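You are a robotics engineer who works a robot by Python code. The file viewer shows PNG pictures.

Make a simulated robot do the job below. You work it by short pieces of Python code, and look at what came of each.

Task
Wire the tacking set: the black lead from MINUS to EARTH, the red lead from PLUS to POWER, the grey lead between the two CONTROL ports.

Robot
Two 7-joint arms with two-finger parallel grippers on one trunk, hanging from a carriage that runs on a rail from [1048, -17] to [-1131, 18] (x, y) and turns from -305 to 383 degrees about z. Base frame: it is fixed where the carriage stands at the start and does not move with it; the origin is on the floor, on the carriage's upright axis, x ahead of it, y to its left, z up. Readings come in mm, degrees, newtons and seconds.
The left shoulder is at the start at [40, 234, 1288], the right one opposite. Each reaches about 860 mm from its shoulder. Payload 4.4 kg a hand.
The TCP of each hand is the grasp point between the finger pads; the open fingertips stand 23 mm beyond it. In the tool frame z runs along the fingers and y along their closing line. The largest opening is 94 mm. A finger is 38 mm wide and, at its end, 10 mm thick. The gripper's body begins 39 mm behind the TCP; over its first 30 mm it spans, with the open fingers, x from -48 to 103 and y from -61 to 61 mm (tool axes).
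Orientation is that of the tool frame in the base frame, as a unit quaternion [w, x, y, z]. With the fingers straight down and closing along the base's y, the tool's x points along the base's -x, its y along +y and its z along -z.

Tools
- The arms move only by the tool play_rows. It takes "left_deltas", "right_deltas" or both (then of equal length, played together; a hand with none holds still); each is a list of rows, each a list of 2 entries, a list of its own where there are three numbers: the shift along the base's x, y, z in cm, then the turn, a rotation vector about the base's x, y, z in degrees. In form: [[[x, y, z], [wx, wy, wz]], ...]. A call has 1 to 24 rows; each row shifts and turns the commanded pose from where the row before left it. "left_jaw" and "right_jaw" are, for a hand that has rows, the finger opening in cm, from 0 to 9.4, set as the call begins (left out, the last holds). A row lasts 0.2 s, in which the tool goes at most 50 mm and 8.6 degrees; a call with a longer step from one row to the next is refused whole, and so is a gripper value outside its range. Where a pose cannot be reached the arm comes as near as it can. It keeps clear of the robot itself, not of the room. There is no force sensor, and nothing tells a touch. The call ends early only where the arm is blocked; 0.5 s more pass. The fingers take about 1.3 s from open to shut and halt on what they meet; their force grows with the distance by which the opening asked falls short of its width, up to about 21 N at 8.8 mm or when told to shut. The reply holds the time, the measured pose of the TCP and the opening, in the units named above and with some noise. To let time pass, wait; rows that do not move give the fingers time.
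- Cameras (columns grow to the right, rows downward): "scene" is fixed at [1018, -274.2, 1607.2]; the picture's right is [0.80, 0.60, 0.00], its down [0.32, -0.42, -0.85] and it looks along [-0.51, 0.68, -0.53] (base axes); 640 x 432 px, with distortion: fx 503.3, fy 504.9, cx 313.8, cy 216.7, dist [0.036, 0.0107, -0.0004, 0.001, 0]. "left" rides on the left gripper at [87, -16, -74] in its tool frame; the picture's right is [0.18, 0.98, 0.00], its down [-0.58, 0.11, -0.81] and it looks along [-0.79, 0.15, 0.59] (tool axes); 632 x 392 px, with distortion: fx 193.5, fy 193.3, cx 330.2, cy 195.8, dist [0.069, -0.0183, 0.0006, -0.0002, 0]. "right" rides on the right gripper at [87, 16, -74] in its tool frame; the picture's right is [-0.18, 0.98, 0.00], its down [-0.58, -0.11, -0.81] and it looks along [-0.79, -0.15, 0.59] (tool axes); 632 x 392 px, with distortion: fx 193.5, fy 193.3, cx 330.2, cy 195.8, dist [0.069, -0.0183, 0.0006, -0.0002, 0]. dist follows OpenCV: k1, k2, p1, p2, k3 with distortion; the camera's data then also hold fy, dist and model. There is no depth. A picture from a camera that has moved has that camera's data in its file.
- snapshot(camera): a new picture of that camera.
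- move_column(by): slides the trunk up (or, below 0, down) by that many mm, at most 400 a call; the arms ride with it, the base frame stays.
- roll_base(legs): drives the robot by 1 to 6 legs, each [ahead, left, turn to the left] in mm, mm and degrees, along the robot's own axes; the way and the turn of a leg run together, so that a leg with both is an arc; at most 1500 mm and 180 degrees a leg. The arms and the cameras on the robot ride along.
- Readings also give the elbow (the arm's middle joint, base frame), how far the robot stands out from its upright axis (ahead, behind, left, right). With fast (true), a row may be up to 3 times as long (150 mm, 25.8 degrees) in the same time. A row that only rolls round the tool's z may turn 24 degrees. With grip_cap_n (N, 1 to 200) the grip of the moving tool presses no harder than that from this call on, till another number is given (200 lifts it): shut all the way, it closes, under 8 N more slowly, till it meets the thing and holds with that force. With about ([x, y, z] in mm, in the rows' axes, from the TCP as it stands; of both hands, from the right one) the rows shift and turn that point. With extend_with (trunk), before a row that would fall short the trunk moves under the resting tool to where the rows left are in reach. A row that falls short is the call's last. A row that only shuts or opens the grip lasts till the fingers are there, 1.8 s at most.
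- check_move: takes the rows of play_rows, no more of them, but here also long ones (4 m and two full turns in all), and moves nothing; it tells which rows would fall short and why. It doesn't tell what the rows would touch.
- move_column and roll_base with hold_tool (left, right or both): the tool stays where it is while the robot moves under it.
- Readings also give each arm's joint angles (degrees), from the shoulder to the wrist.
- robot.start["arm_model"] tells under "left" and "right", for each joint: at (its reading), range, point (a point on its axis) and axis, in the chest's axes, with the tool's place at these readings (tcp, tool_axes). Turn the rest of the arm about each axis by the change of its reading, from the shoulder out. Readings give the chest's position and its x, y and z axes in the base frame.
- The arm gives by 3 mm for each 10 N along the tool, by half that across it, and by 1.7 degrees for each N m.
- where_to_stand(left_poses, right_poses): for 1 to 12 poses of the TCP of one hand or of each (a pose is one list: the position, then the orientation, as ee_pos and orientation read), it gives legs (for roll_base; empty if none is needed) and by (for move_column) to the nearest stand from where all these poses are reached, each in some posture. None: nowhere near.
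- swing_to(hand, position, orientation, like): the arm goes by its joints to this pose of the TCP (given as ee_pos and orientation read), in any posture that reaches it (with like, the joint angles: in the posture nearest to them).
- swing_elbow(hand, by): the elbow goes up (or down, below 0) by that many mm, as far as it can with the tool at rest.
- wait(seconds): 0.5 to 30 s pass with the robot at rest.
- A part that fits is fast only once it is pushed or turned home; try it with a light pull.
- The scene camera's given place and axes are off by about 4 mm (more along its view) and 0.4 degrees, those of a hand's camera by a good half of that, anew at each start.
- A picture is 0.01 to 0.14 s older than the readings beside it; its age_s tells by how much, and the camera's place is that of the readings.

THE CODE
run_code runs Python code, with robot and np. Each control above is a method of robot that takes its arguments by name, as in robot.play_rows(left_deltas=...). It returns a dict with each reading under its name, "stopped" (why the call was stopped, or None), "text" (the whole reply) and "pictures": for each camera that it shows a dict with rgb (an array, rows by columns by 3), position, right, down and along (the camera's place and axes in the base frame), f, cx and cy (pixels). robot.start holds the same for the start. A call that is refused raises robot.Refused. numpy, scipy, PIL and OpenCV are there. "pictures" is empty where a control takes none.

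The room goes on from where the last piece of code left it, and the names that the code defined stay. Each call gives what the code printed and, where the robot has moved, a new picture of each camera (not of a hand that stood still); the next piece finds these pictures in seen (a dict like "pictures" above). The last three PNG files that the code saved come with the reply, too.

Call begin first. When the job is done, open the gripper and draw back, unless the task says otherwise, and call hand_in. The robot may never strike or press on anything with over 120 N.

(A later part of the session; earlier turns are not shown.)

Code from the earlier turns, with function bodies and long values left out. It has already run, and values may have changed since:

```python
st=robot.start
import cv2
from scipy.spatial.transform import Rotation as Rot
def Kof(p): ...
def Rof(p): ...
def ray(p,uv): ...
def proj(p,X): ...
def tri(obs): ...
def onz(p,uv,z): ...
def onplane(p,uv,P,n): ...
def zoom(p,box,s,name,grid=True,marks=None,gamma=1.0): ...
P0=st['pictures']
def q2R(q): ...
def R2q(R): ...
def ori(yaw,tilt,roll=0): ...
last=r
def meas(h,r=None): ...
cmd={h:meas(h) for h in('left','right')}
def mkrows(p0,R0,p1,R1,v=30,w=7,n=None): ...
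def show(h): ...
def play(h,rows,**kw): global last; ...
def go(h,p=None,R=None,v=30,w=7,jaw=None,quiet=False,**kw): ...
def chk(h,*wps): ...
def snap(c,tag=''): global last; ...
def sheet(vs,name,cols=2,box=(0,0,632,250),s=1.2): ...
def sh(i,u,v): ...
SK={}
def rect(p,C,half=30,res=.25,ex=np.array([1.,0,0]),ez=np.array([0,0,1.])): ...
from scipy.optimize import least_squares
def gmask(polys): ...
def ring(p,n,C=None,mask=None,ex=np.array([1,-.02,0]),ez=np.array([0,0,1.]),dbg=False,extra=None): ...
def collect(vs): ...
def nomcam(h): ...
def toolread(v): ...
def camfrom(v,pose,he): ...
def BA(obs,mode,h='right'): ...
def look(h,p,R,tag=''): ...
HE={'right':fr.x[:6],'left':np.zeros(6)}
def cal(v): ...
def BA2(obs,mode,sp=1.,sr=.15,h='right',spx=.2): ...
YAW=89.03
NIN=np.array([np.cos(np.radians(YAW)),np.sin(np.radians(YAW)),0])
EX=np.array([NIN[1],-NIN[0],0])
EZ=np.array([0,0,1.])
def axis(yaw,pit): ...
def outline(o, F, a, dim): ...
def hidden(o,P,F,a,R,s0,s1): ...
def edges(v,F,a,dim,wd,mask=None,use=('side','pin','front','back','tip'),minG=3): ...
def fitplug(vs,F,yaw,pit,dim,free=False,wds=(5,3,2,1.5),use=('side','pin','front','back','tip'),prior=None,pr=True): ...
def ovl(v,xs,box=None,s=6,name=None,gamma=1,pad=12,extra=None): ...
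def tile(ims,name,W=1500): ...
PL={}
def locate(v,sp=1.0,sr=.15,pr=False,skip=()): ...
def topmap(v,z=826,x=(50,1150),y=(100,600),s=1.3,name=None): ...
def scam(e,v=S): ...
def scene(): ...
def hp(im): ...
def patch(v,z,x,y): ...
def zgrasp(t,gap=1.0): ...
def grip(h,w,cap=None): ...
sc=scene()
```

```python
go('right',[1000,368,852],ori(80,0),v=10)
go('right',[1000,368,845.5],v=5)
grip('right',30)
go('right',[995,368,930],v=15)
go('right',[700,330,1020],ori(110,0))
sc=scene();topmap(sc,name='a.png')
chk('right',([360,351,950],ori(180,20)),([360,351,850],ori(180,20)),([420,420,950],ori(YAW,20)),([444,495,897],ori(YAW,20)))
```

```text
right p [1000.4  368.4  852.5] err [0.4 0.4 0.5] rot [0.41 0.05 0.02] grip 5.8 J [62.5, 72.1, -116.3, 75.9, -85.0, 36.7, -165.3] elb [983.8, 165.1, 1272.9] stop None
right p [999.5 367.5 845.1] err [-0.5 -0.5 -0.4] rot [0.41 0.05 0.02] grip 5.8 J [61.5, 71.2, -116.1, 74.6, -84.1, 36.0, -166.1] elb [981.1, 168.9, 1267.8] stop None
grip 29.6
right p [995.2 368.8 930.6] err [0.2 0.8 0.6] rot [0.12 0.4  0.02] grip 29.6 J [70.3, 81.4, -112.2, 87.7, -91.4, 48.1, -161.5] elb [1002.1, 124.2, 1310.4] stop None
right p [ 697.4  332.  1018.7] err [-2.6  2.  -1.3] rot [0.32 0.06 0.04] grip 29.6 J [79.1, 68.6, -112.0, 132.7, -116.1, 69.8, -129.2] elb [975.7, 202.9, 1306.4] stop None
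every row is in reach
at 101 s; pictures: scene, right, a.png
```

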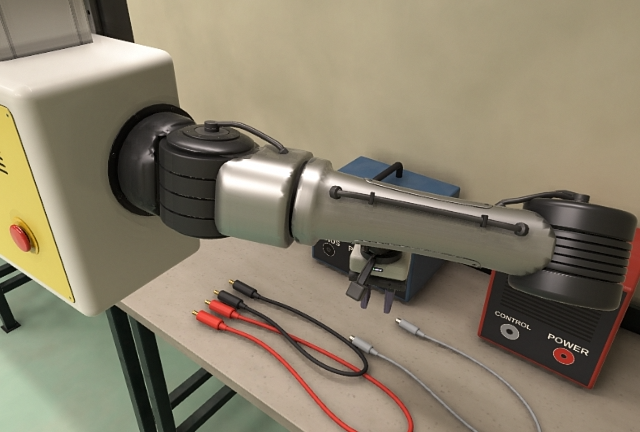

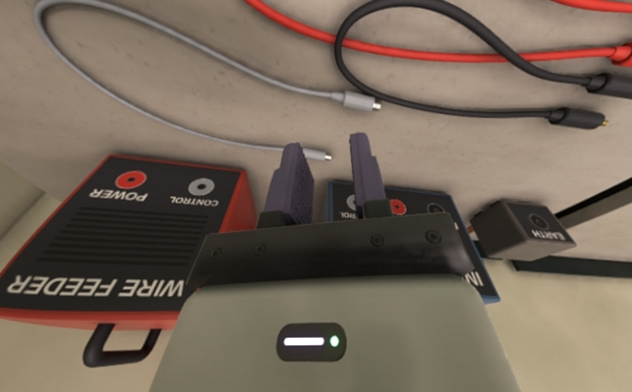

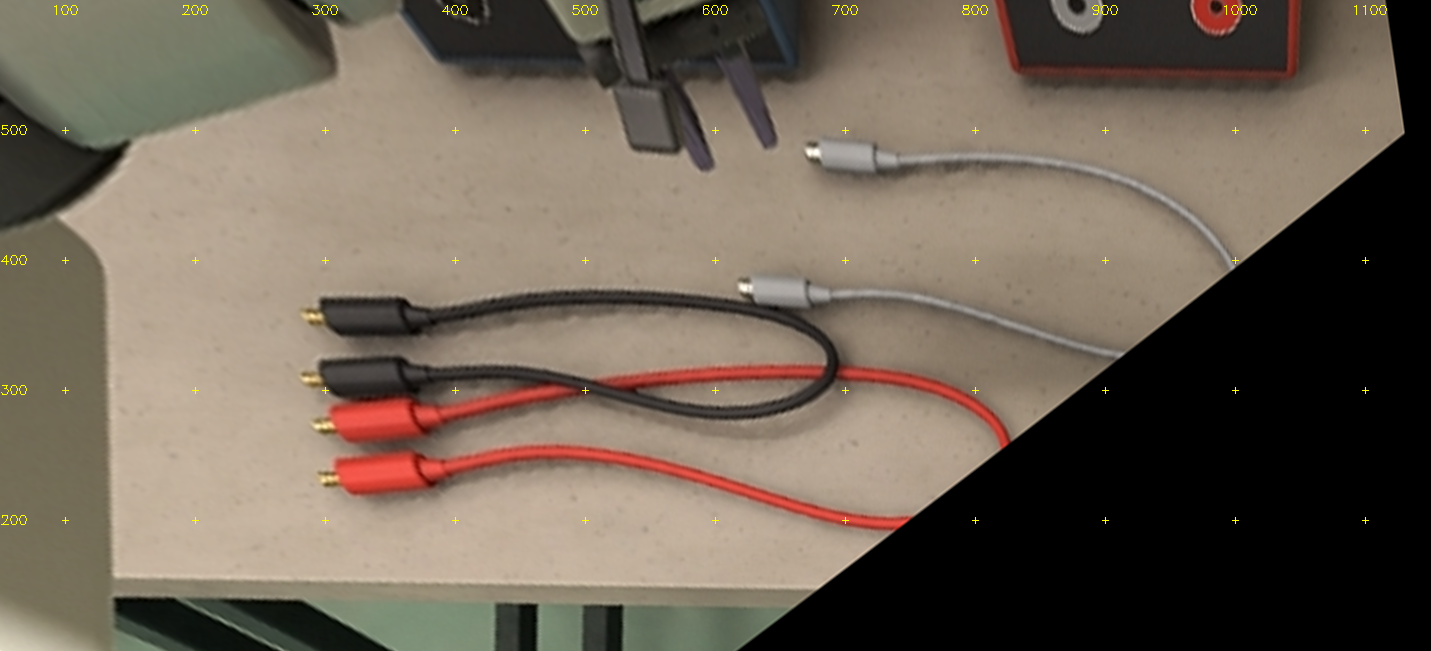

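```python
AM=st['arm_model']
def fk(h,J,r=None):
    r=r or last;m=AM[h];T=np.eye(4);pts=[]
    for i in range(7):
        p=np.array(m['point'][i]);a=np.array(m['axis'][i]);R=Rot.from_rotvec(a/np.linalg.norm(a)*np.radians(J[i]-m['at'][i])).as_matrix()
        pts.append(T[:3,:3]@p+T[:3,3]);M=np.eye(4);M[:3,:3]=R;M[:3,3]=p-R@p;T=T@M
    C=np.array(r['chest axes']).T;c=np.array(r['chest position'])
    return C@(T[:3,:3]@m['tcp']+T[:3,3])+c,C@T[:3,:3]@np.array(m['tool_axes']).T,np.array(pts)@C.T+c
def ik(h,p,R,J0,w=.02):
    lo,hi=np.array(AM[h]['range']).T
    def res(J):
        a,B,_=fk(h,J);return np.r_[a-p,np.degrees(Rot.from_matrix(B@R.T).as_rotvec())*5,(J-J0)*w]
    f=least_squares(res,np.clip(J0,lo+3,hi-3),bounds=(lo+2,hi-2));return f.x,np.abs(f.fun[:6]).max()
print(fk('left',last['left_joint angles'])[0],last['left_ee_pos'],last['chest position'])
for p,R in [([150,380,1050],ori(40,10)),([300,450,900],ori(20,25)),([90,450,910],ori(25,25))]:
  for J0 in ([75,45,110,120,120,-60,120],[75,45,-110,120,-120,60,-120],last['left_joint angles']):
    J,e=ik('left',np.array(p,float),R,np.array(J0,float));print(p,J,round(e,1),fk('left',J)[2][3])
```

```text
[ -55.86  327.16 1312.07] [-55.2, 326.4, 1311.1] [405.1, -5.6, 1346.9]
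[150, 380, 1050] [ 23.02  48.49 -33.85 128.63  56.63 -99.56   1.96] 0.0 [-101.76  149.1  1116.6 ]
[150, 380, 1050] [  86.02   60.98 -111.89  128.63 -111.81   62.35 -158.85] 0.0 [-148.04  227.75 1320.84]
[150, 380, 1050] [ 26.64  51.64 -39.14 128.63  58.44 -95.85   4.34] 0.0 [-114.4   155.6  1136.17]
[300, 450, 900] [168.   145.   135.06 122.85 162.    52.22 170.  ] 184.3 [ -25.77  -20.04 1029.81]
[300, 450, 900] [  74.69   31.73 -121.12   99.28 -119.22   30.36 -168.02] 0.0 [ -11.29  341.66 1243.46]
[300, 450, 900] [ 27.38  29.65 -53.34  99.27  48.52 -69.47 -22.54] 0.0 [   2.62  197.36 1055.46]
[90, 450, 910] [ 12.08  42.4  -24.55  97.98  60.87 -72.91 -45.36] 0.0 [ -74.92  111.13 1073.82]
[90, 450, 910] [  89.66   48.56 -145.    101.87 -120.4    11.48 -170.  ] 17.6 [-104.73  284.16 1319.64]
[90, 450, 910] [ 17.78  49.15 -36.55  97.98  66.02 -64.95 -41.11] 0.0 [-103.44  126.01 1107.88]
at 101 s; pictures: none, as the robot has not moved
```

```python
def swing(h,p,R,like):
    global last
    last=robot.swing_to(hand=h,position=list(map(float,p)),orientation=[float(t) for t in R2q(R)],like=[float(t) for t in like]);cmd[h]=(np.array(p,float),R);show(h)
swing('left',[150,380,1080],ori(45,10),[30,52,-45,128,60,-92,5])
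```

```text
left p [ 150.1  380.  1080.7] err [0.1 0.  0.7] rot [0.1  0.23 0.12] grip 94.0 J [32.6, 53.8, -42.2, 130.7, 62.0, -96.6, 12.7] elb [-121.9, 173.3, 1158.7] stop None
at 104 s; pictures: scene, left
```

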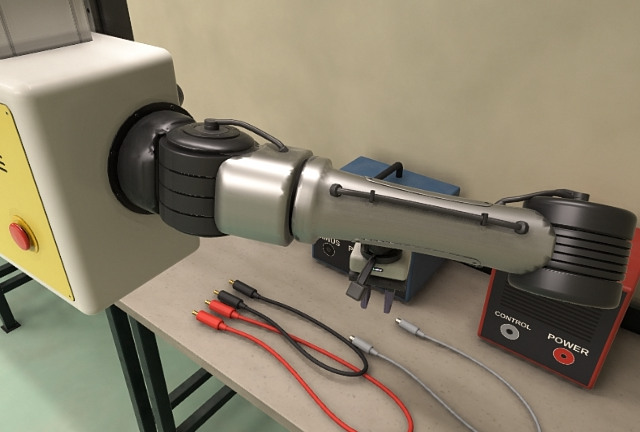

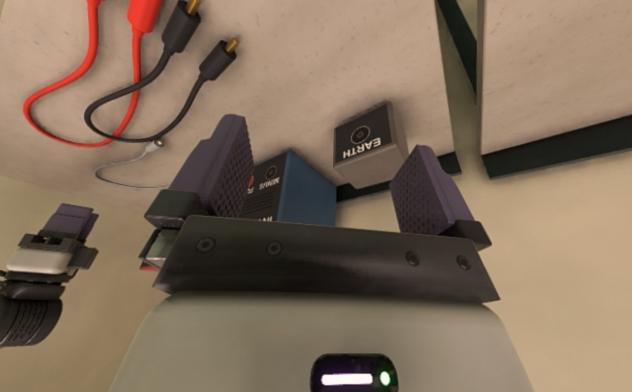

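```python
lv=[look('left',*a) for a in [
 ([230,400,1000],ori(60,20)),
 ([280,420,970],ori(85,25)),
 ([330,400,980],ori(75,25,15)),
 ([330,420,960],ori(50,25)),
 ([300,440,930],ori(25,25)),
 ([200,420,950],ori(40,20,-15)),
 ([120,420,960],ori(40,20)),
]]
def heFit(vs,h,it=3):
    he=HE[h].copy()
    for k in range(it):
        O=[]
        for v in vs:
            q=camfrom(v,toolread(v),he)
            for n in SK:
                o=ring(q,n,ex=EX)
                if o and o['inl']>=45 and 17<o['r']<19.5: O.append((v,n,o['uv']))
        def res(a):
            out=[];cs={}
            for j,v in enumerate(vs):
                e=a[9+6*j:15+6*j];p,R=toolread(v);cs[v['id']]=camfrom(v,(p+e[:3]+a[6:9],Rot.from_rotvec(np.radians(e[3:])).as_matrix()@R),a[:6])
            for v,n,uv in O: out+=list((proj(cs[v['id']],SK[n])[0]-uv)/.15)
            return np.r_[out,a[:3]/3,a[3:6]/.3,a[6:9]/.7,(a[9:].reshape(-1,6)/np.r_[[.9]*3,[.12]*3]).ravel()]
        f=least_squares(res,np.r_[he,np.zeros(3+6*len(vs))],loss='soft_l1',f_scale=2);he=f.x[:6]
    print(len(O),he,f.x[6:9],f.cost);print(f.x[9:].reshape(-1,6));return he
HE['left']=heFit(lv,'left')
sheet(lv,'a.png',s=1.0)
```

```text
41 [-58.2, 168.3, 1086.0] [25.2, 40.6, -48.3, 125.1, 37.9, -88.0, 28.0]
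42 [16.9, 171.5, 1037.0] [21.8, 27.7, -50.0, 118.9, 16.5, -92.8, 49.6]
43 [60.7, 205.5, 1034.6] [27.4, 20.9, -62.3, 118.7, 6.0, -105.1, 43.8]
44 [9.0, 200.3, 1058.7] [28.8, 29.1, -58.3, 114.6, 30.9, -79.4, 22.9]
45 [-23.3, 215.3, 1090.5] [33.8, 34.6, -62.0, 105.5, 49.4, -67.1, -8.7]
46 [-88.6, 176.9, 1124.6] [30.5, 47.1, -53.8, 108.2, 67.6, -70.0, -3.0]
47 [-133.0, 140.7, 1159.5] [27.7, 57.3, -52.4, 113.4, 57.5, -65.0, -5.1]
22 [-4.61  0.92  4.57 -0.09 -0.02  0.04] [ 1.05  0.82 -0.38] 12.045641956191993
[[ 0.78  0.1   0.    0.    0.03 -0.05]
 [ 0.53 -0.28  0.68  0.02  0.02 -0.05]
 [ 0.42 -0.65  0.18 -0.01 -0.04 -0.06]
 [ 0.41  0.2   0.22  0.01 -0.02 -0.01]
 [-1.27  1.56 -0.66 -0.   -0.03  0.01]
 [-0.44  0.64 -0.7  -0.01  0.06  0.1 ]
 [ 0.94 -0.02 -0.4  -0.01  0.04  0.04]]
at 116 s; pictures: scene, left, a.png
```

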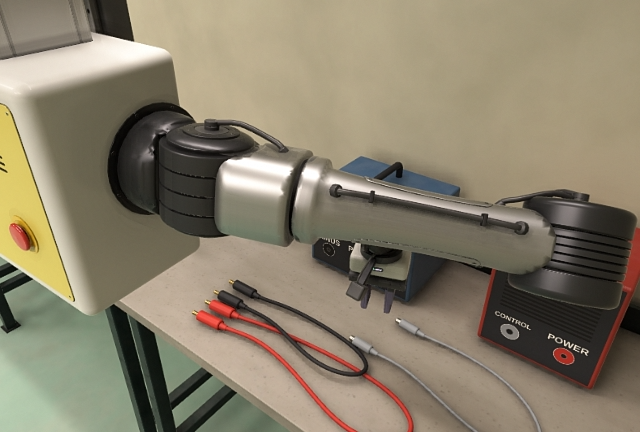

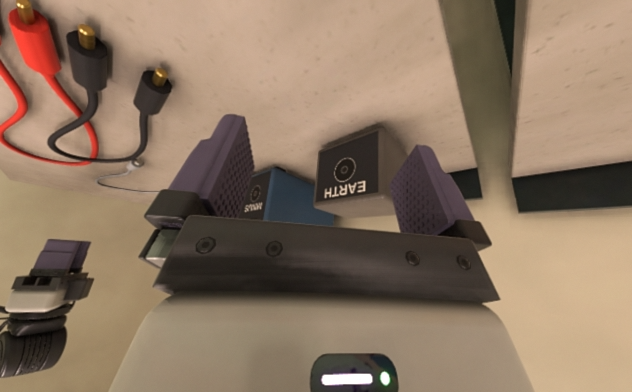

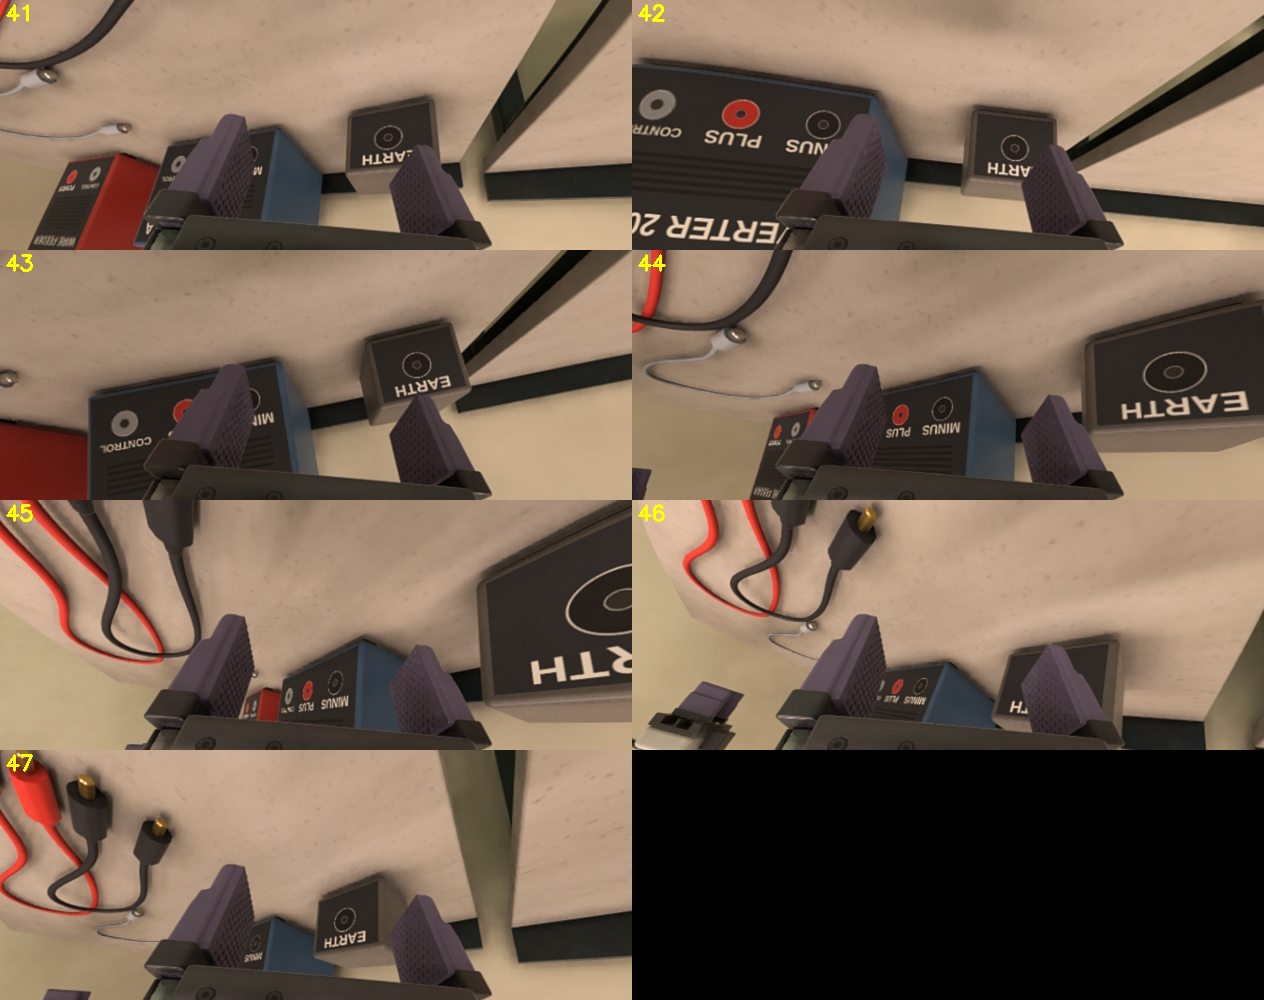

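```python
def fmask(h,w):
    # gripper mask for a given opening, from the model of the fingers
    t,Rc=nomcam(h);v=camfrom(dict(P0[h],cam=h),(np.zeros(3),np.eye(3)),HE[h]);m=np.zeros((392,632),np.uint8)
    for sg in(1,-1):
        for (y0,y1,z0,z1,xx) in[(0,10,-2,23,19),(0,15,-32,0,19),(2,20,-42,-28,21)]:
            c=np.array([[x,sg*(w/2+y),z] for x in(-xx,xx) for y in(y0,y1) for z in(z0,z1)])
            cv2.fillConvexPoly(m,cv2.convexHull(np.round(proj(v,c)).astype(np.int32)),1)
    body={'right':[(198,234),(450,211),(474,268),(520,392),(150,392),(186,283)],'left':[(186,214),(472,236),(500,298),(540,392),(110,392),(152,286)]}[h]
    cv2.fillPoly(m,[np.array(body,np.int32)],1)
    return cv2.dilate(m,np.ones((5,5),np.uint8))
def see(h,pr=True,n=1,**kw):
    v=snap(h)
    if n>1: v['rgb']=np.mean([v['rgb']]+[robot.snapshot(camera=h)['pictures'][h]['rgb'] for _ in range(n-1)],0).round().astype(np.uint8)
    v['mask']=fmask(h,last[h+'_grip_width']);return locate(v,pr=pr,**kw)
def rest(s=.5):
    global last
    last=robot.wait(seconds=s)
go('right',[480,340,980],ori(140,10),jaw=34)
go('right',[370,351,910],ori(180,20));rest()
c=see('right');cl=see('left')
DIMP=[11.6,59,4,21];DIMG=[9,40,5.5,11.5]
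BODY=('side','front','back')
x=fitplug([c],PL['b2'][:3],180,0,DIMP,use=BODY,prior=lambda z:np.r_[(z[2]-831.8)/.3,z[4]/.3])
x1=fitplug([cl],PL['b2'][:3],180,0,DIMP,use=BODY,prior=lambda z:np.r_[(z[2]-831.8)/.3,z[4]/.3])
x2=fitplug([c,cl],PL['b2'][:3],180,0,DIMP,use=BODY,free=True)
mm=c['rgb'].copy();mm[c['mask']>0]=mm[c['mask']>0]//2+np.array([0,60,0],np.uint8)
tile([ovl(c,[x2],s=6,pad=30),ovl(cl,[x2],s=8,pad=20),mm],'a.png')
```

```text
right p [480.1 338.8 980.8] err [ 0.1 -1.2  0.8] rot [0.04 0.36 0.09] grip 33.8 J [71.7, 33.4, -110.3, 125.8, -129.4, 69.2, -127.0] elb [814.0, 349.8, 1231.7] stop None
right p [371.  349.5 911.2] err [ 1.  -1.5  1.2] rot [-0.21  0.28  0.15] grip 33.8 J [70.0, 17.6, -117.0, 106.0, -125.0, 46.1, -166.4] elb [717.5, 380.4, 1215.3] stop None
48 tool [370.97 349.95 910.23] corr [ 0.2   0.13 -0.37 -0.03 -0.03 -0.02] ['earth'] cost 0.1
49 tool [121.84 420.48 960.51] corr [ 1.32 -0.25 -0.28 -0.02  0.02  0.02] ['minus', 'earth'] cost 1.6
F [309.3  351.16 831.84] yaw,pit [179.92  -0.02] dim [11.6 59.   4.  21. ] n [46] med 0.11
F [312.1  350.48 831.84] yaw,pit [180.36  -0.05] dim [11.6 59.   4.  21. ] n [46] med 0.1
F [310.78 350.66 832.66] yaw,pit [180.2   -0.39] dim [11.63 58.43  4.   21.  ] n [46, 46] med 0.19
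at 120 s; pictures: scene, right, a.png
```

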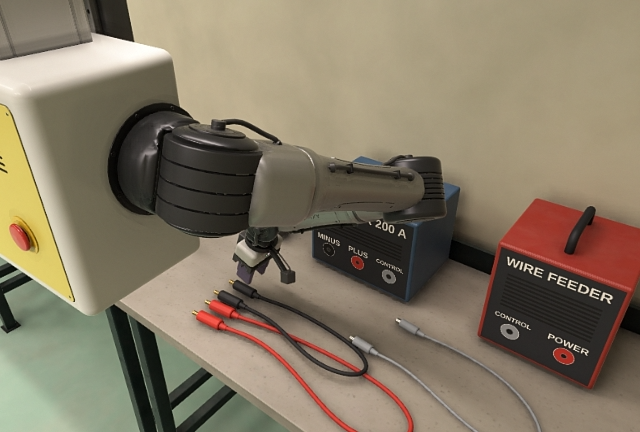

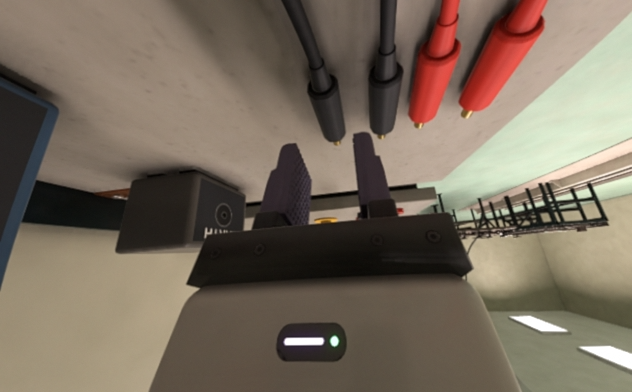

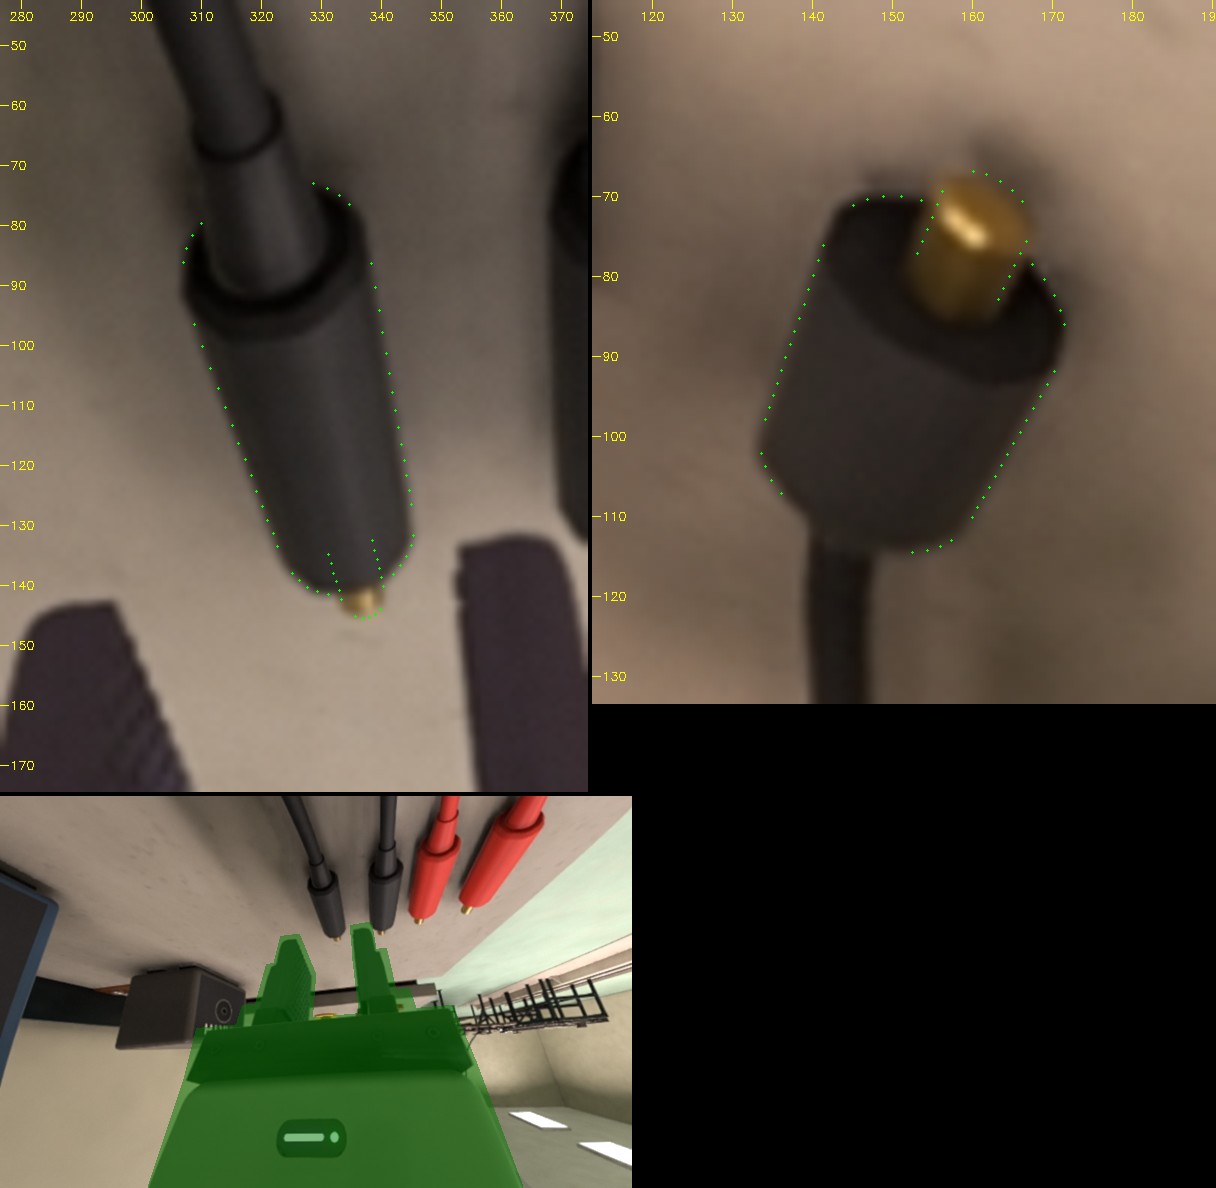

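```python
DIMP=[11.65,58.5,4.4,21]
PL['b2']=np.r_[x2[:5],DIMP]
go('right',[355,351.3,872],ori(180,20),v=10);rest();c=see('right')
d=np.array([355,350.9,872])-c['tool'][0];print(d)
go('right',cmd['right'][0]+[d[0]*.7,d[1]*.7,-23],v=6);rest();c=see('right')
x=fitplug([c],PL['b2'][:3],180,0,DIMP,use=BODY,prior=lambda z:np.r_[(z[2]-832.4)/.3,z[4]/.3])
ovl(c,[x],s=6,pad=35,name='a.png',gamma=.7);
```

```text
right p [355.3 350.5 872.6] err [ 0.3 -0.8  0.6] rot [-0.23  0.28  0.04] grip 33.8 J [66.0, 14.1, -117.9, 99.0, -126.2, 43.5, -167.5] elb [695.6, 370.3, 1185.6] stop None
50 tool [356.33 349.78 872.98] corr [0. 0. 0. 0. 0. 0.] [] cost 0.0
[-1.33  1.12 -0.98]
right p [354.4 352.4 849.8] err [0.33 0.31 0.8 ] rot [-0.23  0.39  0.04] grip 33.8 J [64.0, 13.0, -118.7, 95.0, -126.6, 41.3, -168.9] elb [688.4, 366.5, 1173.5] stop None
51 tool [355.27 351.28 847.29] corr [0. 0. 0. 0. 0. 0.] [] cost 0.0
F [310.89 350.2  832.09] yaw,pit [180.25   0.  ] dim [11.65 58.5   4.4  21.  ] n [44] med 0.09
at 123 s; pictures: scene, right, a.png
```

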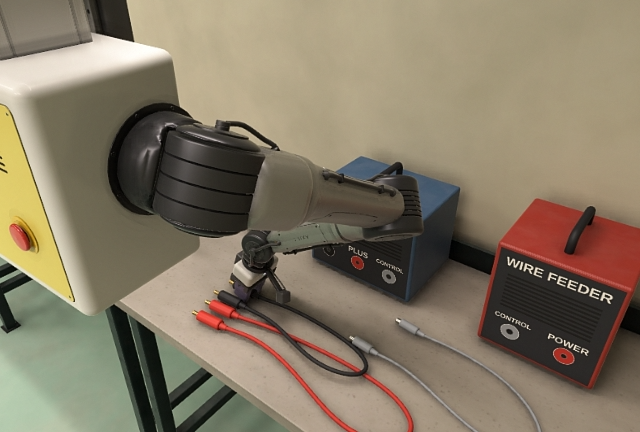

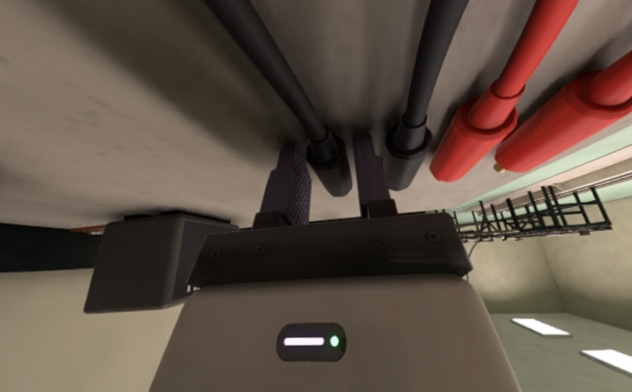

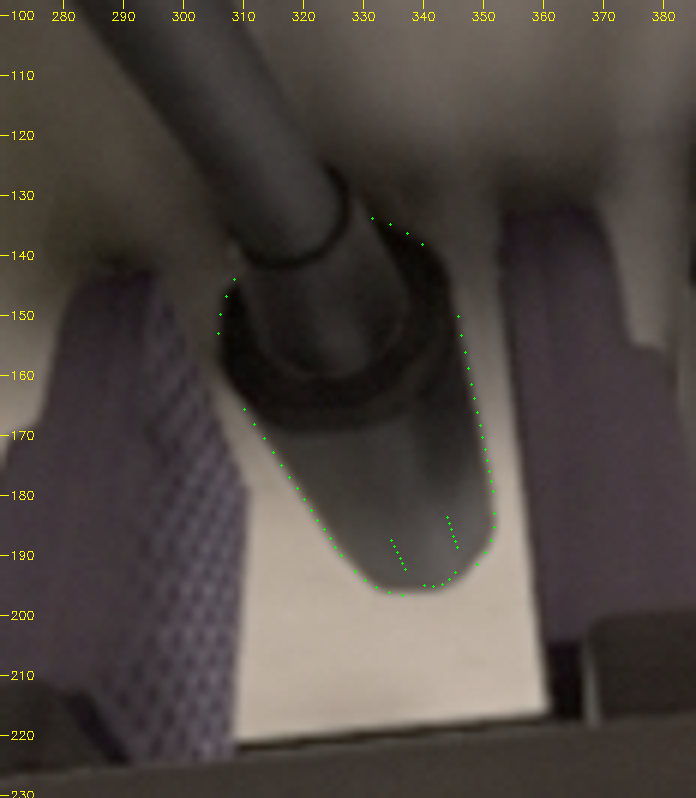

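```python
def intool(c,x):
    p,R=c['tool'];return R.T@(x[:3]-p),R.T@axis(*x[3:5])
def toworld(c,G):
    p,R=c['tool'];a=R@G[1];return p+R@G[0],np.degrees(np.arctan2(a[1],a[0]))%360,np.degrees(np.arcsin(a[2]))
G=intool(c,x);print(G)
grip('right',0,200)
go('right',cmd['right'][0]+[3,2,45],v=8);rest();c=see('right');cl=see('left')
F,yw,pt=toworld(c,G);x=fitplug([c],F,yw,pt,DIMP,use=BODY,wds=(3,2,1.5));print(intool(c,x))
x2=fitplug([c,cl],F,yw,pt,DIMP,use=BODY,wds=(3,2,1.5));print(intool(c,x2))
tile([ovl(c,[x2],s=6,pad=25,gamma=.7),ovl(cl,[x2],s=6,pad=40,gamma=.7)],'a.png')
```

```text
(array([-36.39,   0.98,  29.61]), array([-0.94,  0.  ,  0.35]))
grip 22.6
right p [356.  352.7 894.2] err [-1.07 -1.39  0.2 ] rot [-0.23  0.28  0.04] grip 22.6 J [68.3, 14.9, -117.2, 101.8, -124.9, 44.8, -166.9] elb [701.0, 378.2, 1197.0] stop None
52 tool [356.99 353.89 892.85] corr [-0.17 -0.14  0.27  0.02  0.02  0.02] ['earth'] cost 0.1
53 tool [121.85 420.39 960.53] corr [ 1.43 -0.24 -0.24 -0.02  0.02  0.02] ['minus', 'earth'] cost 1.8
F [317.   352.   880.16] yaw,pit [182.71   1.42] dim [11.65 58.5   4.4  21.  ] n [14] med 0.09
(array([-33.09,   1.86,  25.78]), array([-0.95,  0.05,  0.32]))
F [312.45 353.51 877.76] yaw,pit [179.59   0.21] dim [11.65 58.5   4.4  21.  ] n [12, 44] med 0.16
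(array([-36.53,   0.34,  29.6 ]), array([-0.94, -0.01,  0.34]))
at 127 s; pictures: scene, right, a.png
```

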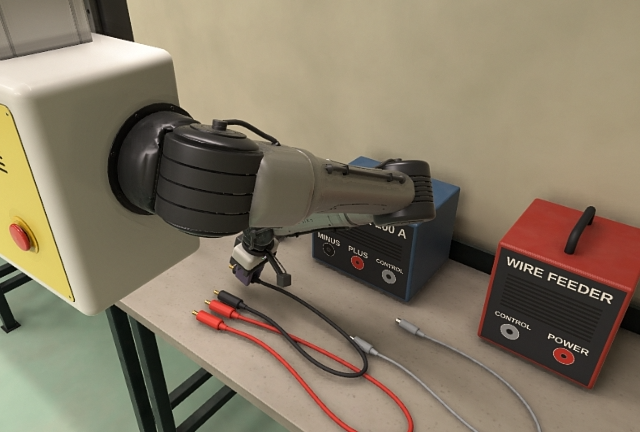

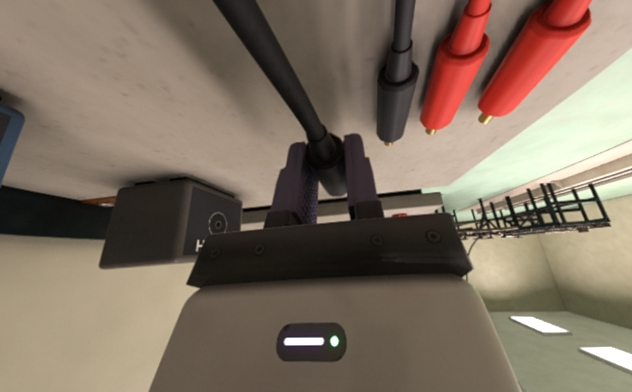

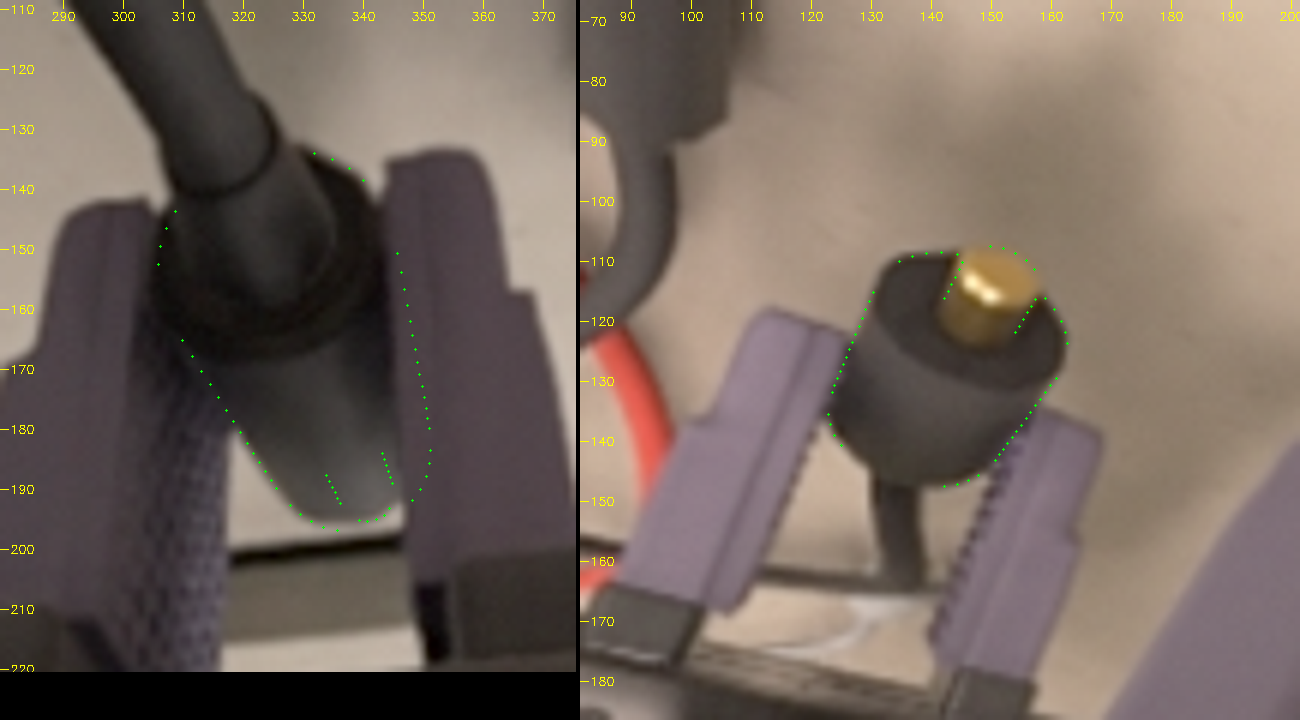

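```python
G=intool(c,x2);G=(G[0]*[1,0,1]+[0,.2,0],G[1]*[1,0,1]/np.linalg.norm(G[1]*[1,0,1]))
def tiltof(G): return np.degrees(np.arctan2(G[1][2],-G[1][0]))
def pose_for(G,F,yaw=None):
    R=ori(YAW if yaw is None else yaw,tiltof(G));return F-R@G[0],R
print(tiltof(G))
go('right',[380,400,915],ori(135,20),v=12,w=5)
p,R=pose_for(G,SK['minus']-NIN*41)
go('right',p,R,v=12,w=5)
go('left',[270,470,915],ori(15,28))
rest();c=see('right');cl=see('left')
F,yw,pt=toworld(c,G);print(F,yw,pt)
tile([ovl(c,[np.r_[F,yw,pt,DIMP]],s=5,pad=35,gamma=.7),ovl(cl,[np.r_[F,yw,pt,DIMP]],s=7,pad=35,gamma=.7)],'a.png')
```

```text
20.088708154104115
right p [379.6 400.6 915.2] err [-0.4  0.6  0.2] rot [0.04 0.17 0.12] grip 22.6 J [61.5, 19.8, -105.0, 104.2, -140.3, 62.3, -124.9] elb [728.9, 356.7, 1166.3] stop None
right p [442.1 457.8 896.4] err [-0.43 -0.57  0.85] rot [0.28 0.17 0.01] grip 22.8 J [54.8, 22.7, -95.5, 97.4, -146.5, 75.1, -92.0] elb [745.9, 331.4, 1140.2] stop None
left p [270.6 470.2 915.7] err [0.6 0.2 0.7] rot [ 0.27  0.13 -0.  ] grip 94.0 J [35.9, 36.3, -61.3, 97.1, 61.2, -61.7, -29.2] elb [-38.7, 223.2, 1101.5] stop None
54 tool [443.   458.26 895.75] corr [-0.74  0.7  -0.69 -0.02  0.07  0.1 ] ['ctl', 'fctl'] cost 1.1
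55 tool [272.41 470.34 915.89] corr [ 1.54  0.27 -0.92 -0.02  0.02  0.05] ['minus', 'plus', 'earth'] cost 1.8
[443.43 502.81 880.71] 89.1656233308808 0.2795315028528301
at 134 s; pictures: scene, right, left, a.png
```

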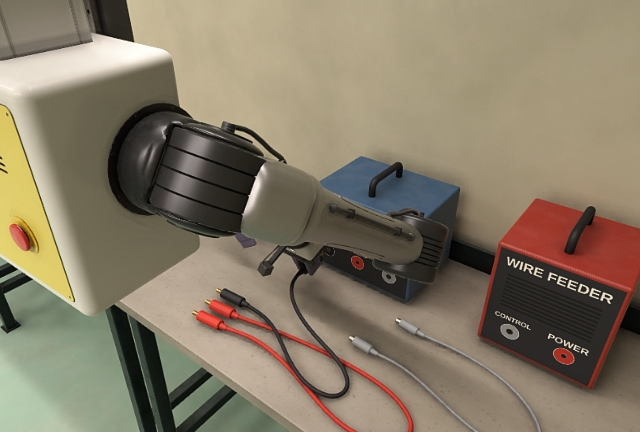

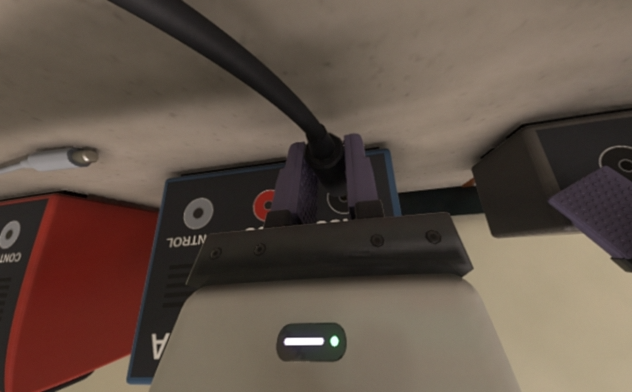

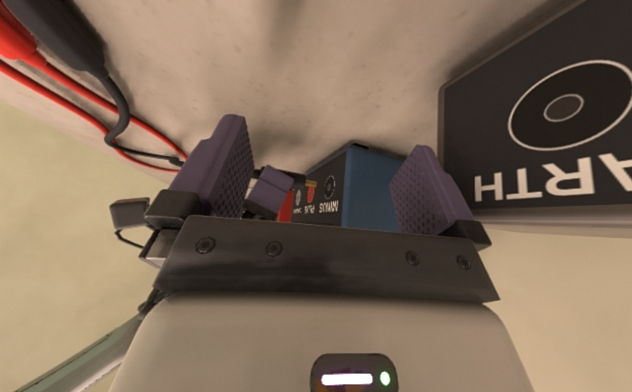

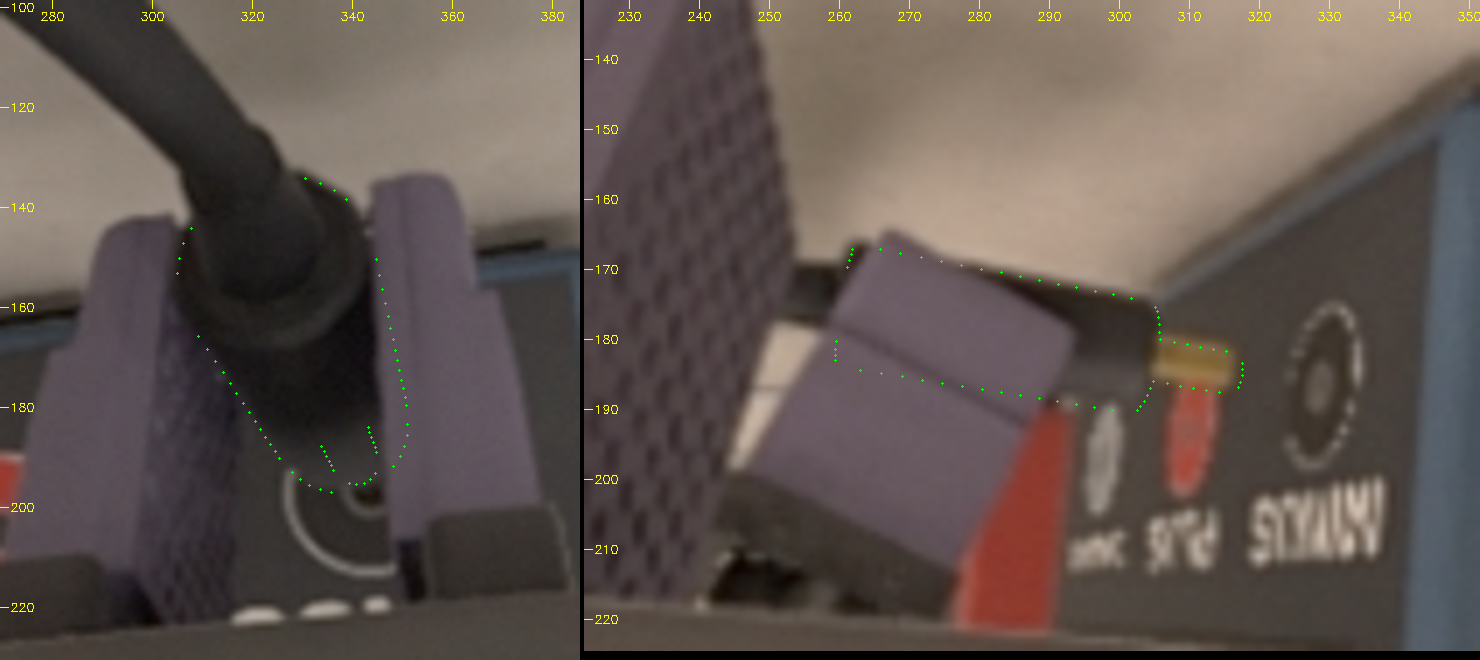

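```python
def sideview(v,n,dx=0,s=10,y=(-75,20),z=(-25,25),gamma=.7,marks=(4.4,)):
    A,B=np.meshgrid(np.arange(y[0],y[1],1/s),np.arange(z[1],z[0],-1/s))
    uv=proj(v,SK[n]+dx*EX+A.reshape(-1,1)*NIN+B.reshape(-1,1)*EZ).reshape(*A.shape,2).astype(np.float32)
    im=(255*(cv2.remap(v['rgb'],uv[...,0],uv[...,1],cv2.INTER_CUBIC)/255.)**gamma).astype(np.uint8)
    X=lambda a:int(round((a-y[0])*s));Y=lambda b:int(round((z[1]-b)*s))
    for a in range(y[0],y[1],2):
        for b in (0,)+tuple(marks)+tuple(-m for m in marks): cv2.circle(im,(X(a),Y(b)),1,(0,255,0) if b else (0,255,255),-1)
    for a in range(-70,1,10): cv2.line(im,(X(a),0),(X(a),14),(255,255,0),1);cv2.putText(im,str(a),(X(a)-12,28),0,.45,(255,255,0),1)
    for b in range(z[0],z[1],2): cv2.circle(im,(X(0),Y(b)),1,(255,255,0),-1)
    return im
def rel(F,n): d=F-SK[n];return np.array([d@EX,d@NIN,d[2]])
def frontview(v,n,s=10,gamma=.6):
    im=(255*(rect(v,SK[n],half=25,res=1/s,ex=EX)/255.)**gamma).astype(np.uint8)
    for a in np.linspace(0,2*np.pi,36):
        for r_ in(5,17.5): cv2.circle(im,(int(round(25*s+r_*s*np.cos(a))),int(round(25*s+r_*s*np.sin(a)))),1,(0,255,0),-1)
    return im
go('left',[315,455,905],ori(20,30),v=15)
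go('right',cmd['right'][0]+NIN*15,v=5)
rest();c=see('right',n=3);cl=see('left',n=3)
F,yw,pt=toworld(c,G);print(rel(F,'minus'),yw,pt)
tile([sideview(cl,'minus',rel(F,'minus')[0]),frontview(c,'minus')],'a.png')
```

```text
left p [314.8 455.3 905. ] err [-0.2  0.3  0. ] rot [-0.15  0.21 -0.  ] grip 94.0 J [32.9, 31.9, -61.7, 98.6, 52.9, -60.1, -18.9] elb [-10.3, 222.0, 1076.5] stop None
right p [442.  472.1 895.5] err [-0.79 -1.27 -0.05] rot [0.28 0.17 0.01] grip 22.6 J [55.6, 22.1, -95.1, 95.1, -145.3, 73.8, -93.7] elb [743.7, 338.5, 1142.4] stop None
56 tool [443.56 472.97 895.45] corr [ 0.38 -0.12  0.39  0.01 -0.02 -0.02] ['plus', 'ctl'] cost 0.2
57 tool [314.8  453.83 905.68] corr [-0.13  0.21  0.02  0.    0.    0.02] ['minus'] cost 0.0
[  0.7  -26.3    0.16] 89.09767834368262 0.3378356981501853
at 137 s; pictures: scene, right, left, a.png
```

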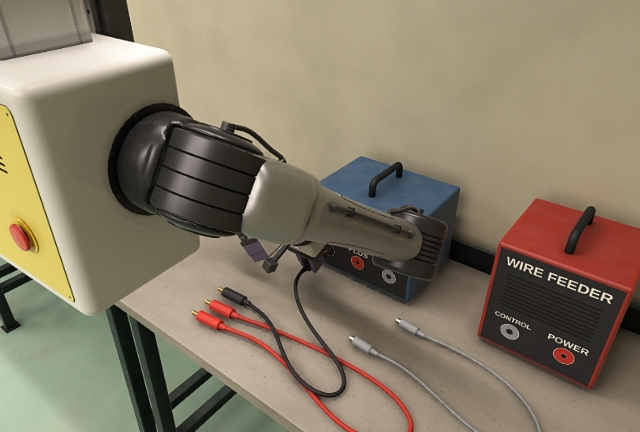

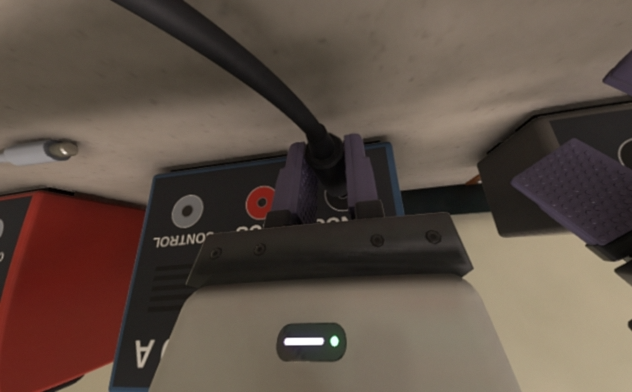

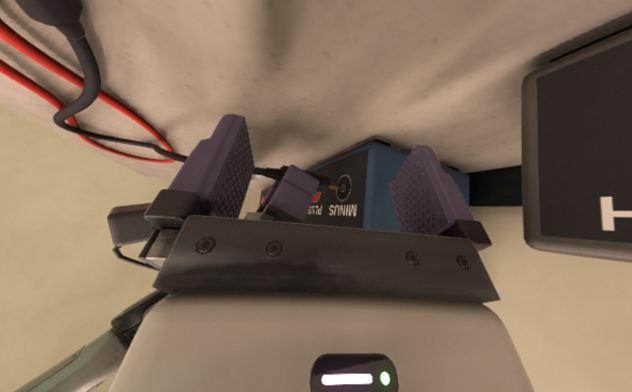

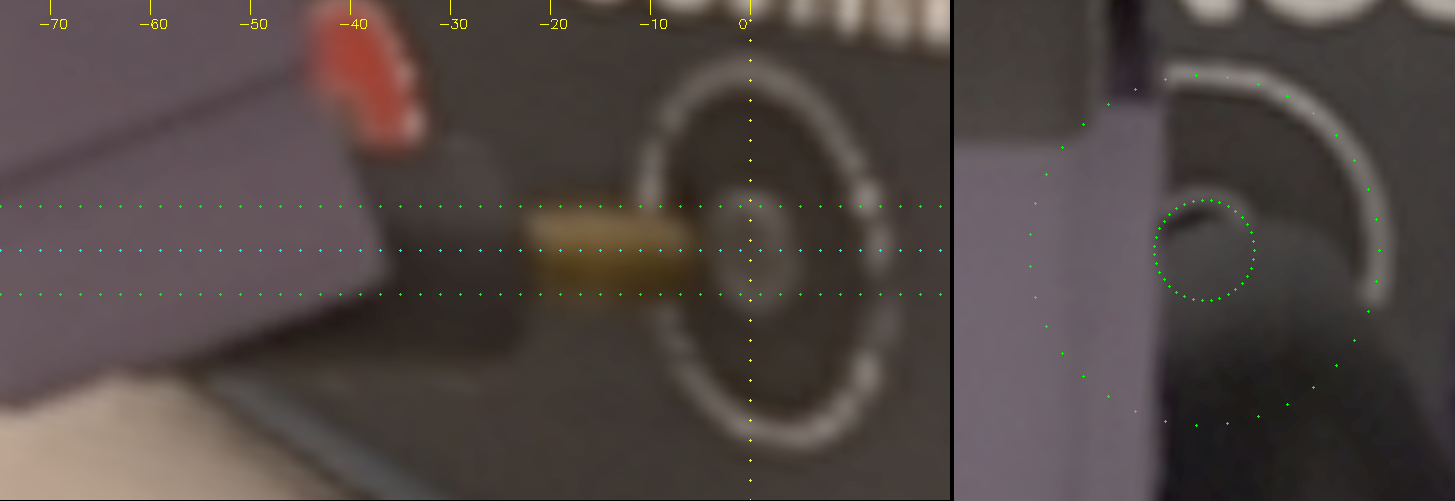

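```python
def status(n,h='right',o='left',name='a.png',marks=(4.4,)):
    global c,cl
    rest();c=see(h,n=2,pr=False);cl=see(o,n=2,pr=False)
    F,yw,pt=toworld(c,G);d=rel(F,n);print('F rel',d,'yaw',round(yw,2),'pit',round(pt,2),c['rings'],'| cmd rel',rel(cmd[h][0]+cmd[h][1]@G[0],n),'grip',last[h+'_grip_width'],cl['rings'])
    ims=[sideview(cl,n,0,marks=marks),frontview(c,n)]
    if name: tile(ims,name)
    return d,ims
go('right',cmd['right'][0]+NIN*3-EX*.6,v=3,quiet=True);d,i1=status('minus',name=None)
go('right',cmd['right'][0]+NIN*7,v=2,quiet=True);d,i2=status('minus',name=None)
tile(i1+i2,'a.png')
```

```text
F rel [  0.91 -23.42   0.07] yaw 89.12 pit 0.41 ['plus', 'ctl'] | cmd rel [ -0.6 -23.    0. ] grip 22.6 ['minus']
F rel [ -0.04 -18.51   0.13] yaw 89.28 pit 0.37 ['plus', 'ctl'] | cmd rel [ -0.6 -16.    0. ] grip 22.6 ['minus']
at 140 s; pictures: scene, right, a.png
```

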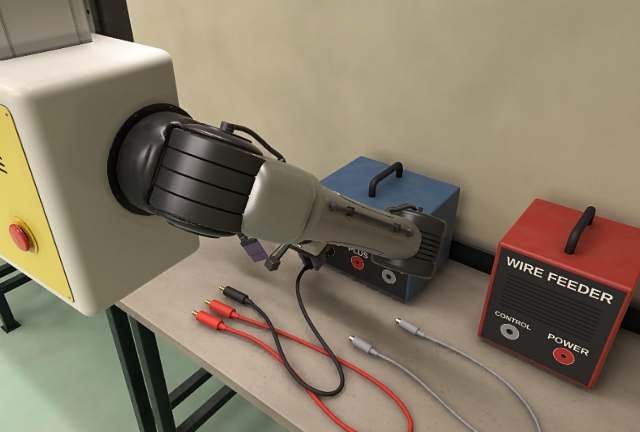

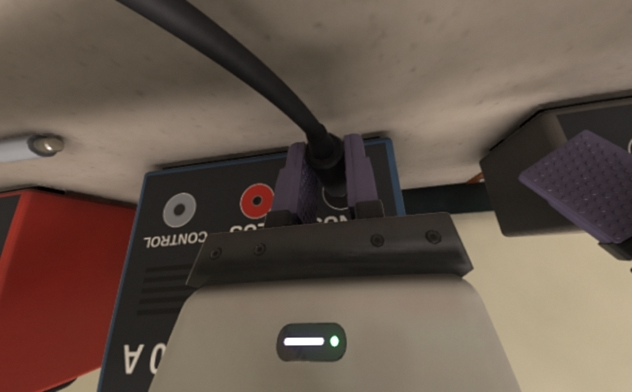

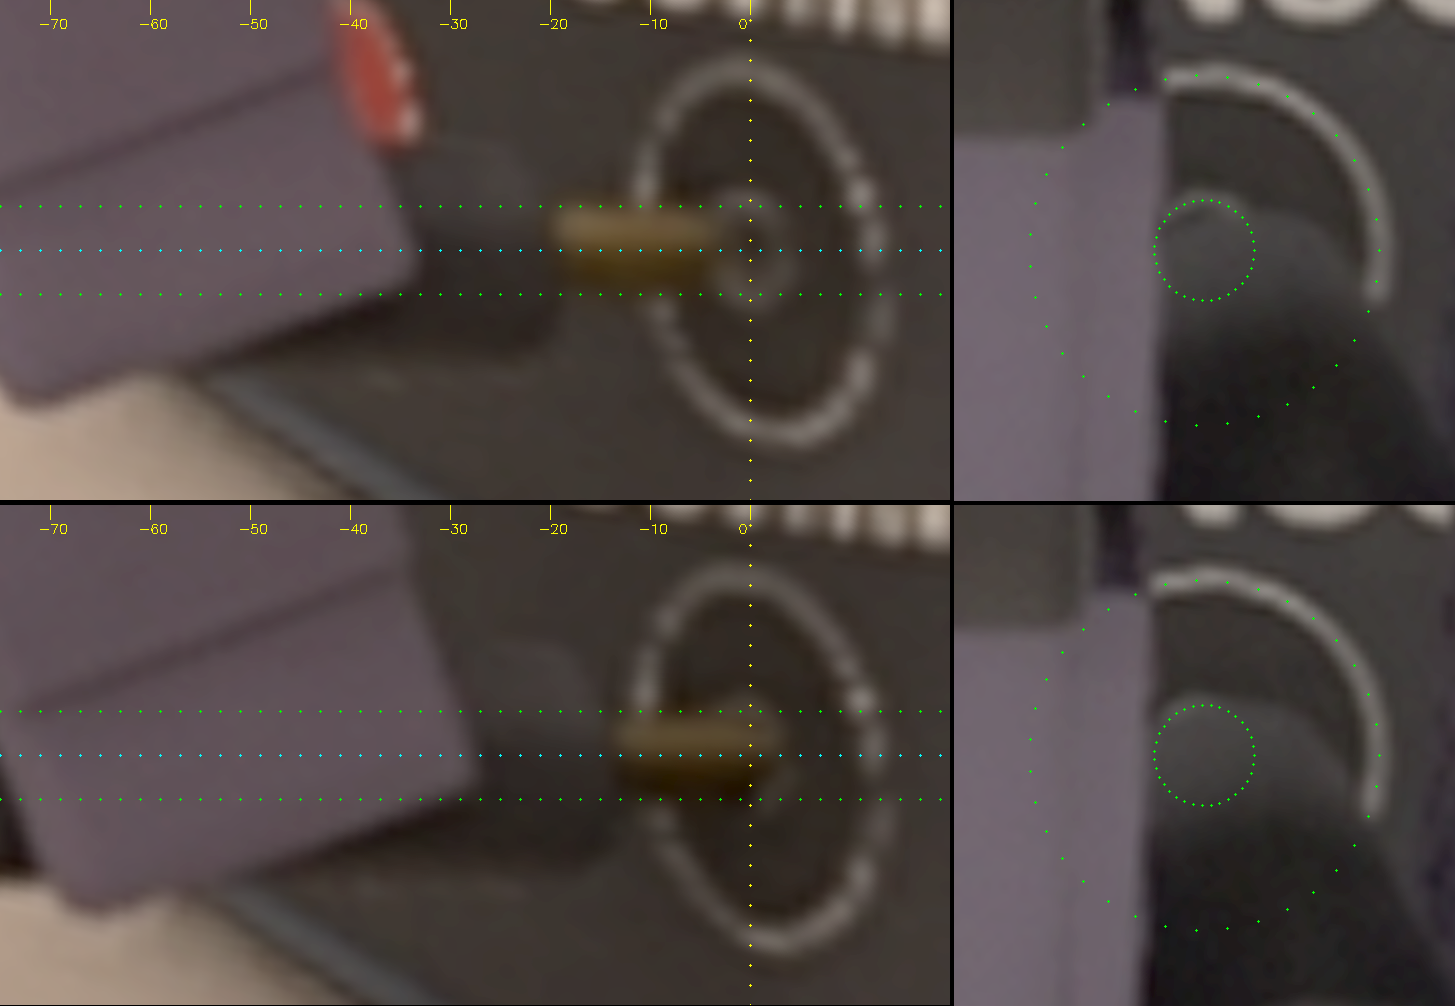

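```python
ims=[]
for k in range(2):
    go('right',cmd['right'][0]+NIN*4,v=2,quiet=True);d,i1=status('minus',name=None);ims+=i1
    if rel(cmd['right'][0]+cmd['right'][1]@G[0],'minus')[1]-d[1]>5: break
tile(ims,'a.png')
```

```text
F rel [ -0.42 -18.09   0.3 ] yaw 89.17 pit 0.12 ['plus', 'ctl'] | cmd rel [ -0.6 -12.    0. ] grip 22.6 ['minus', 'fctl']
at 142 s; pictures: scene, a.png
```

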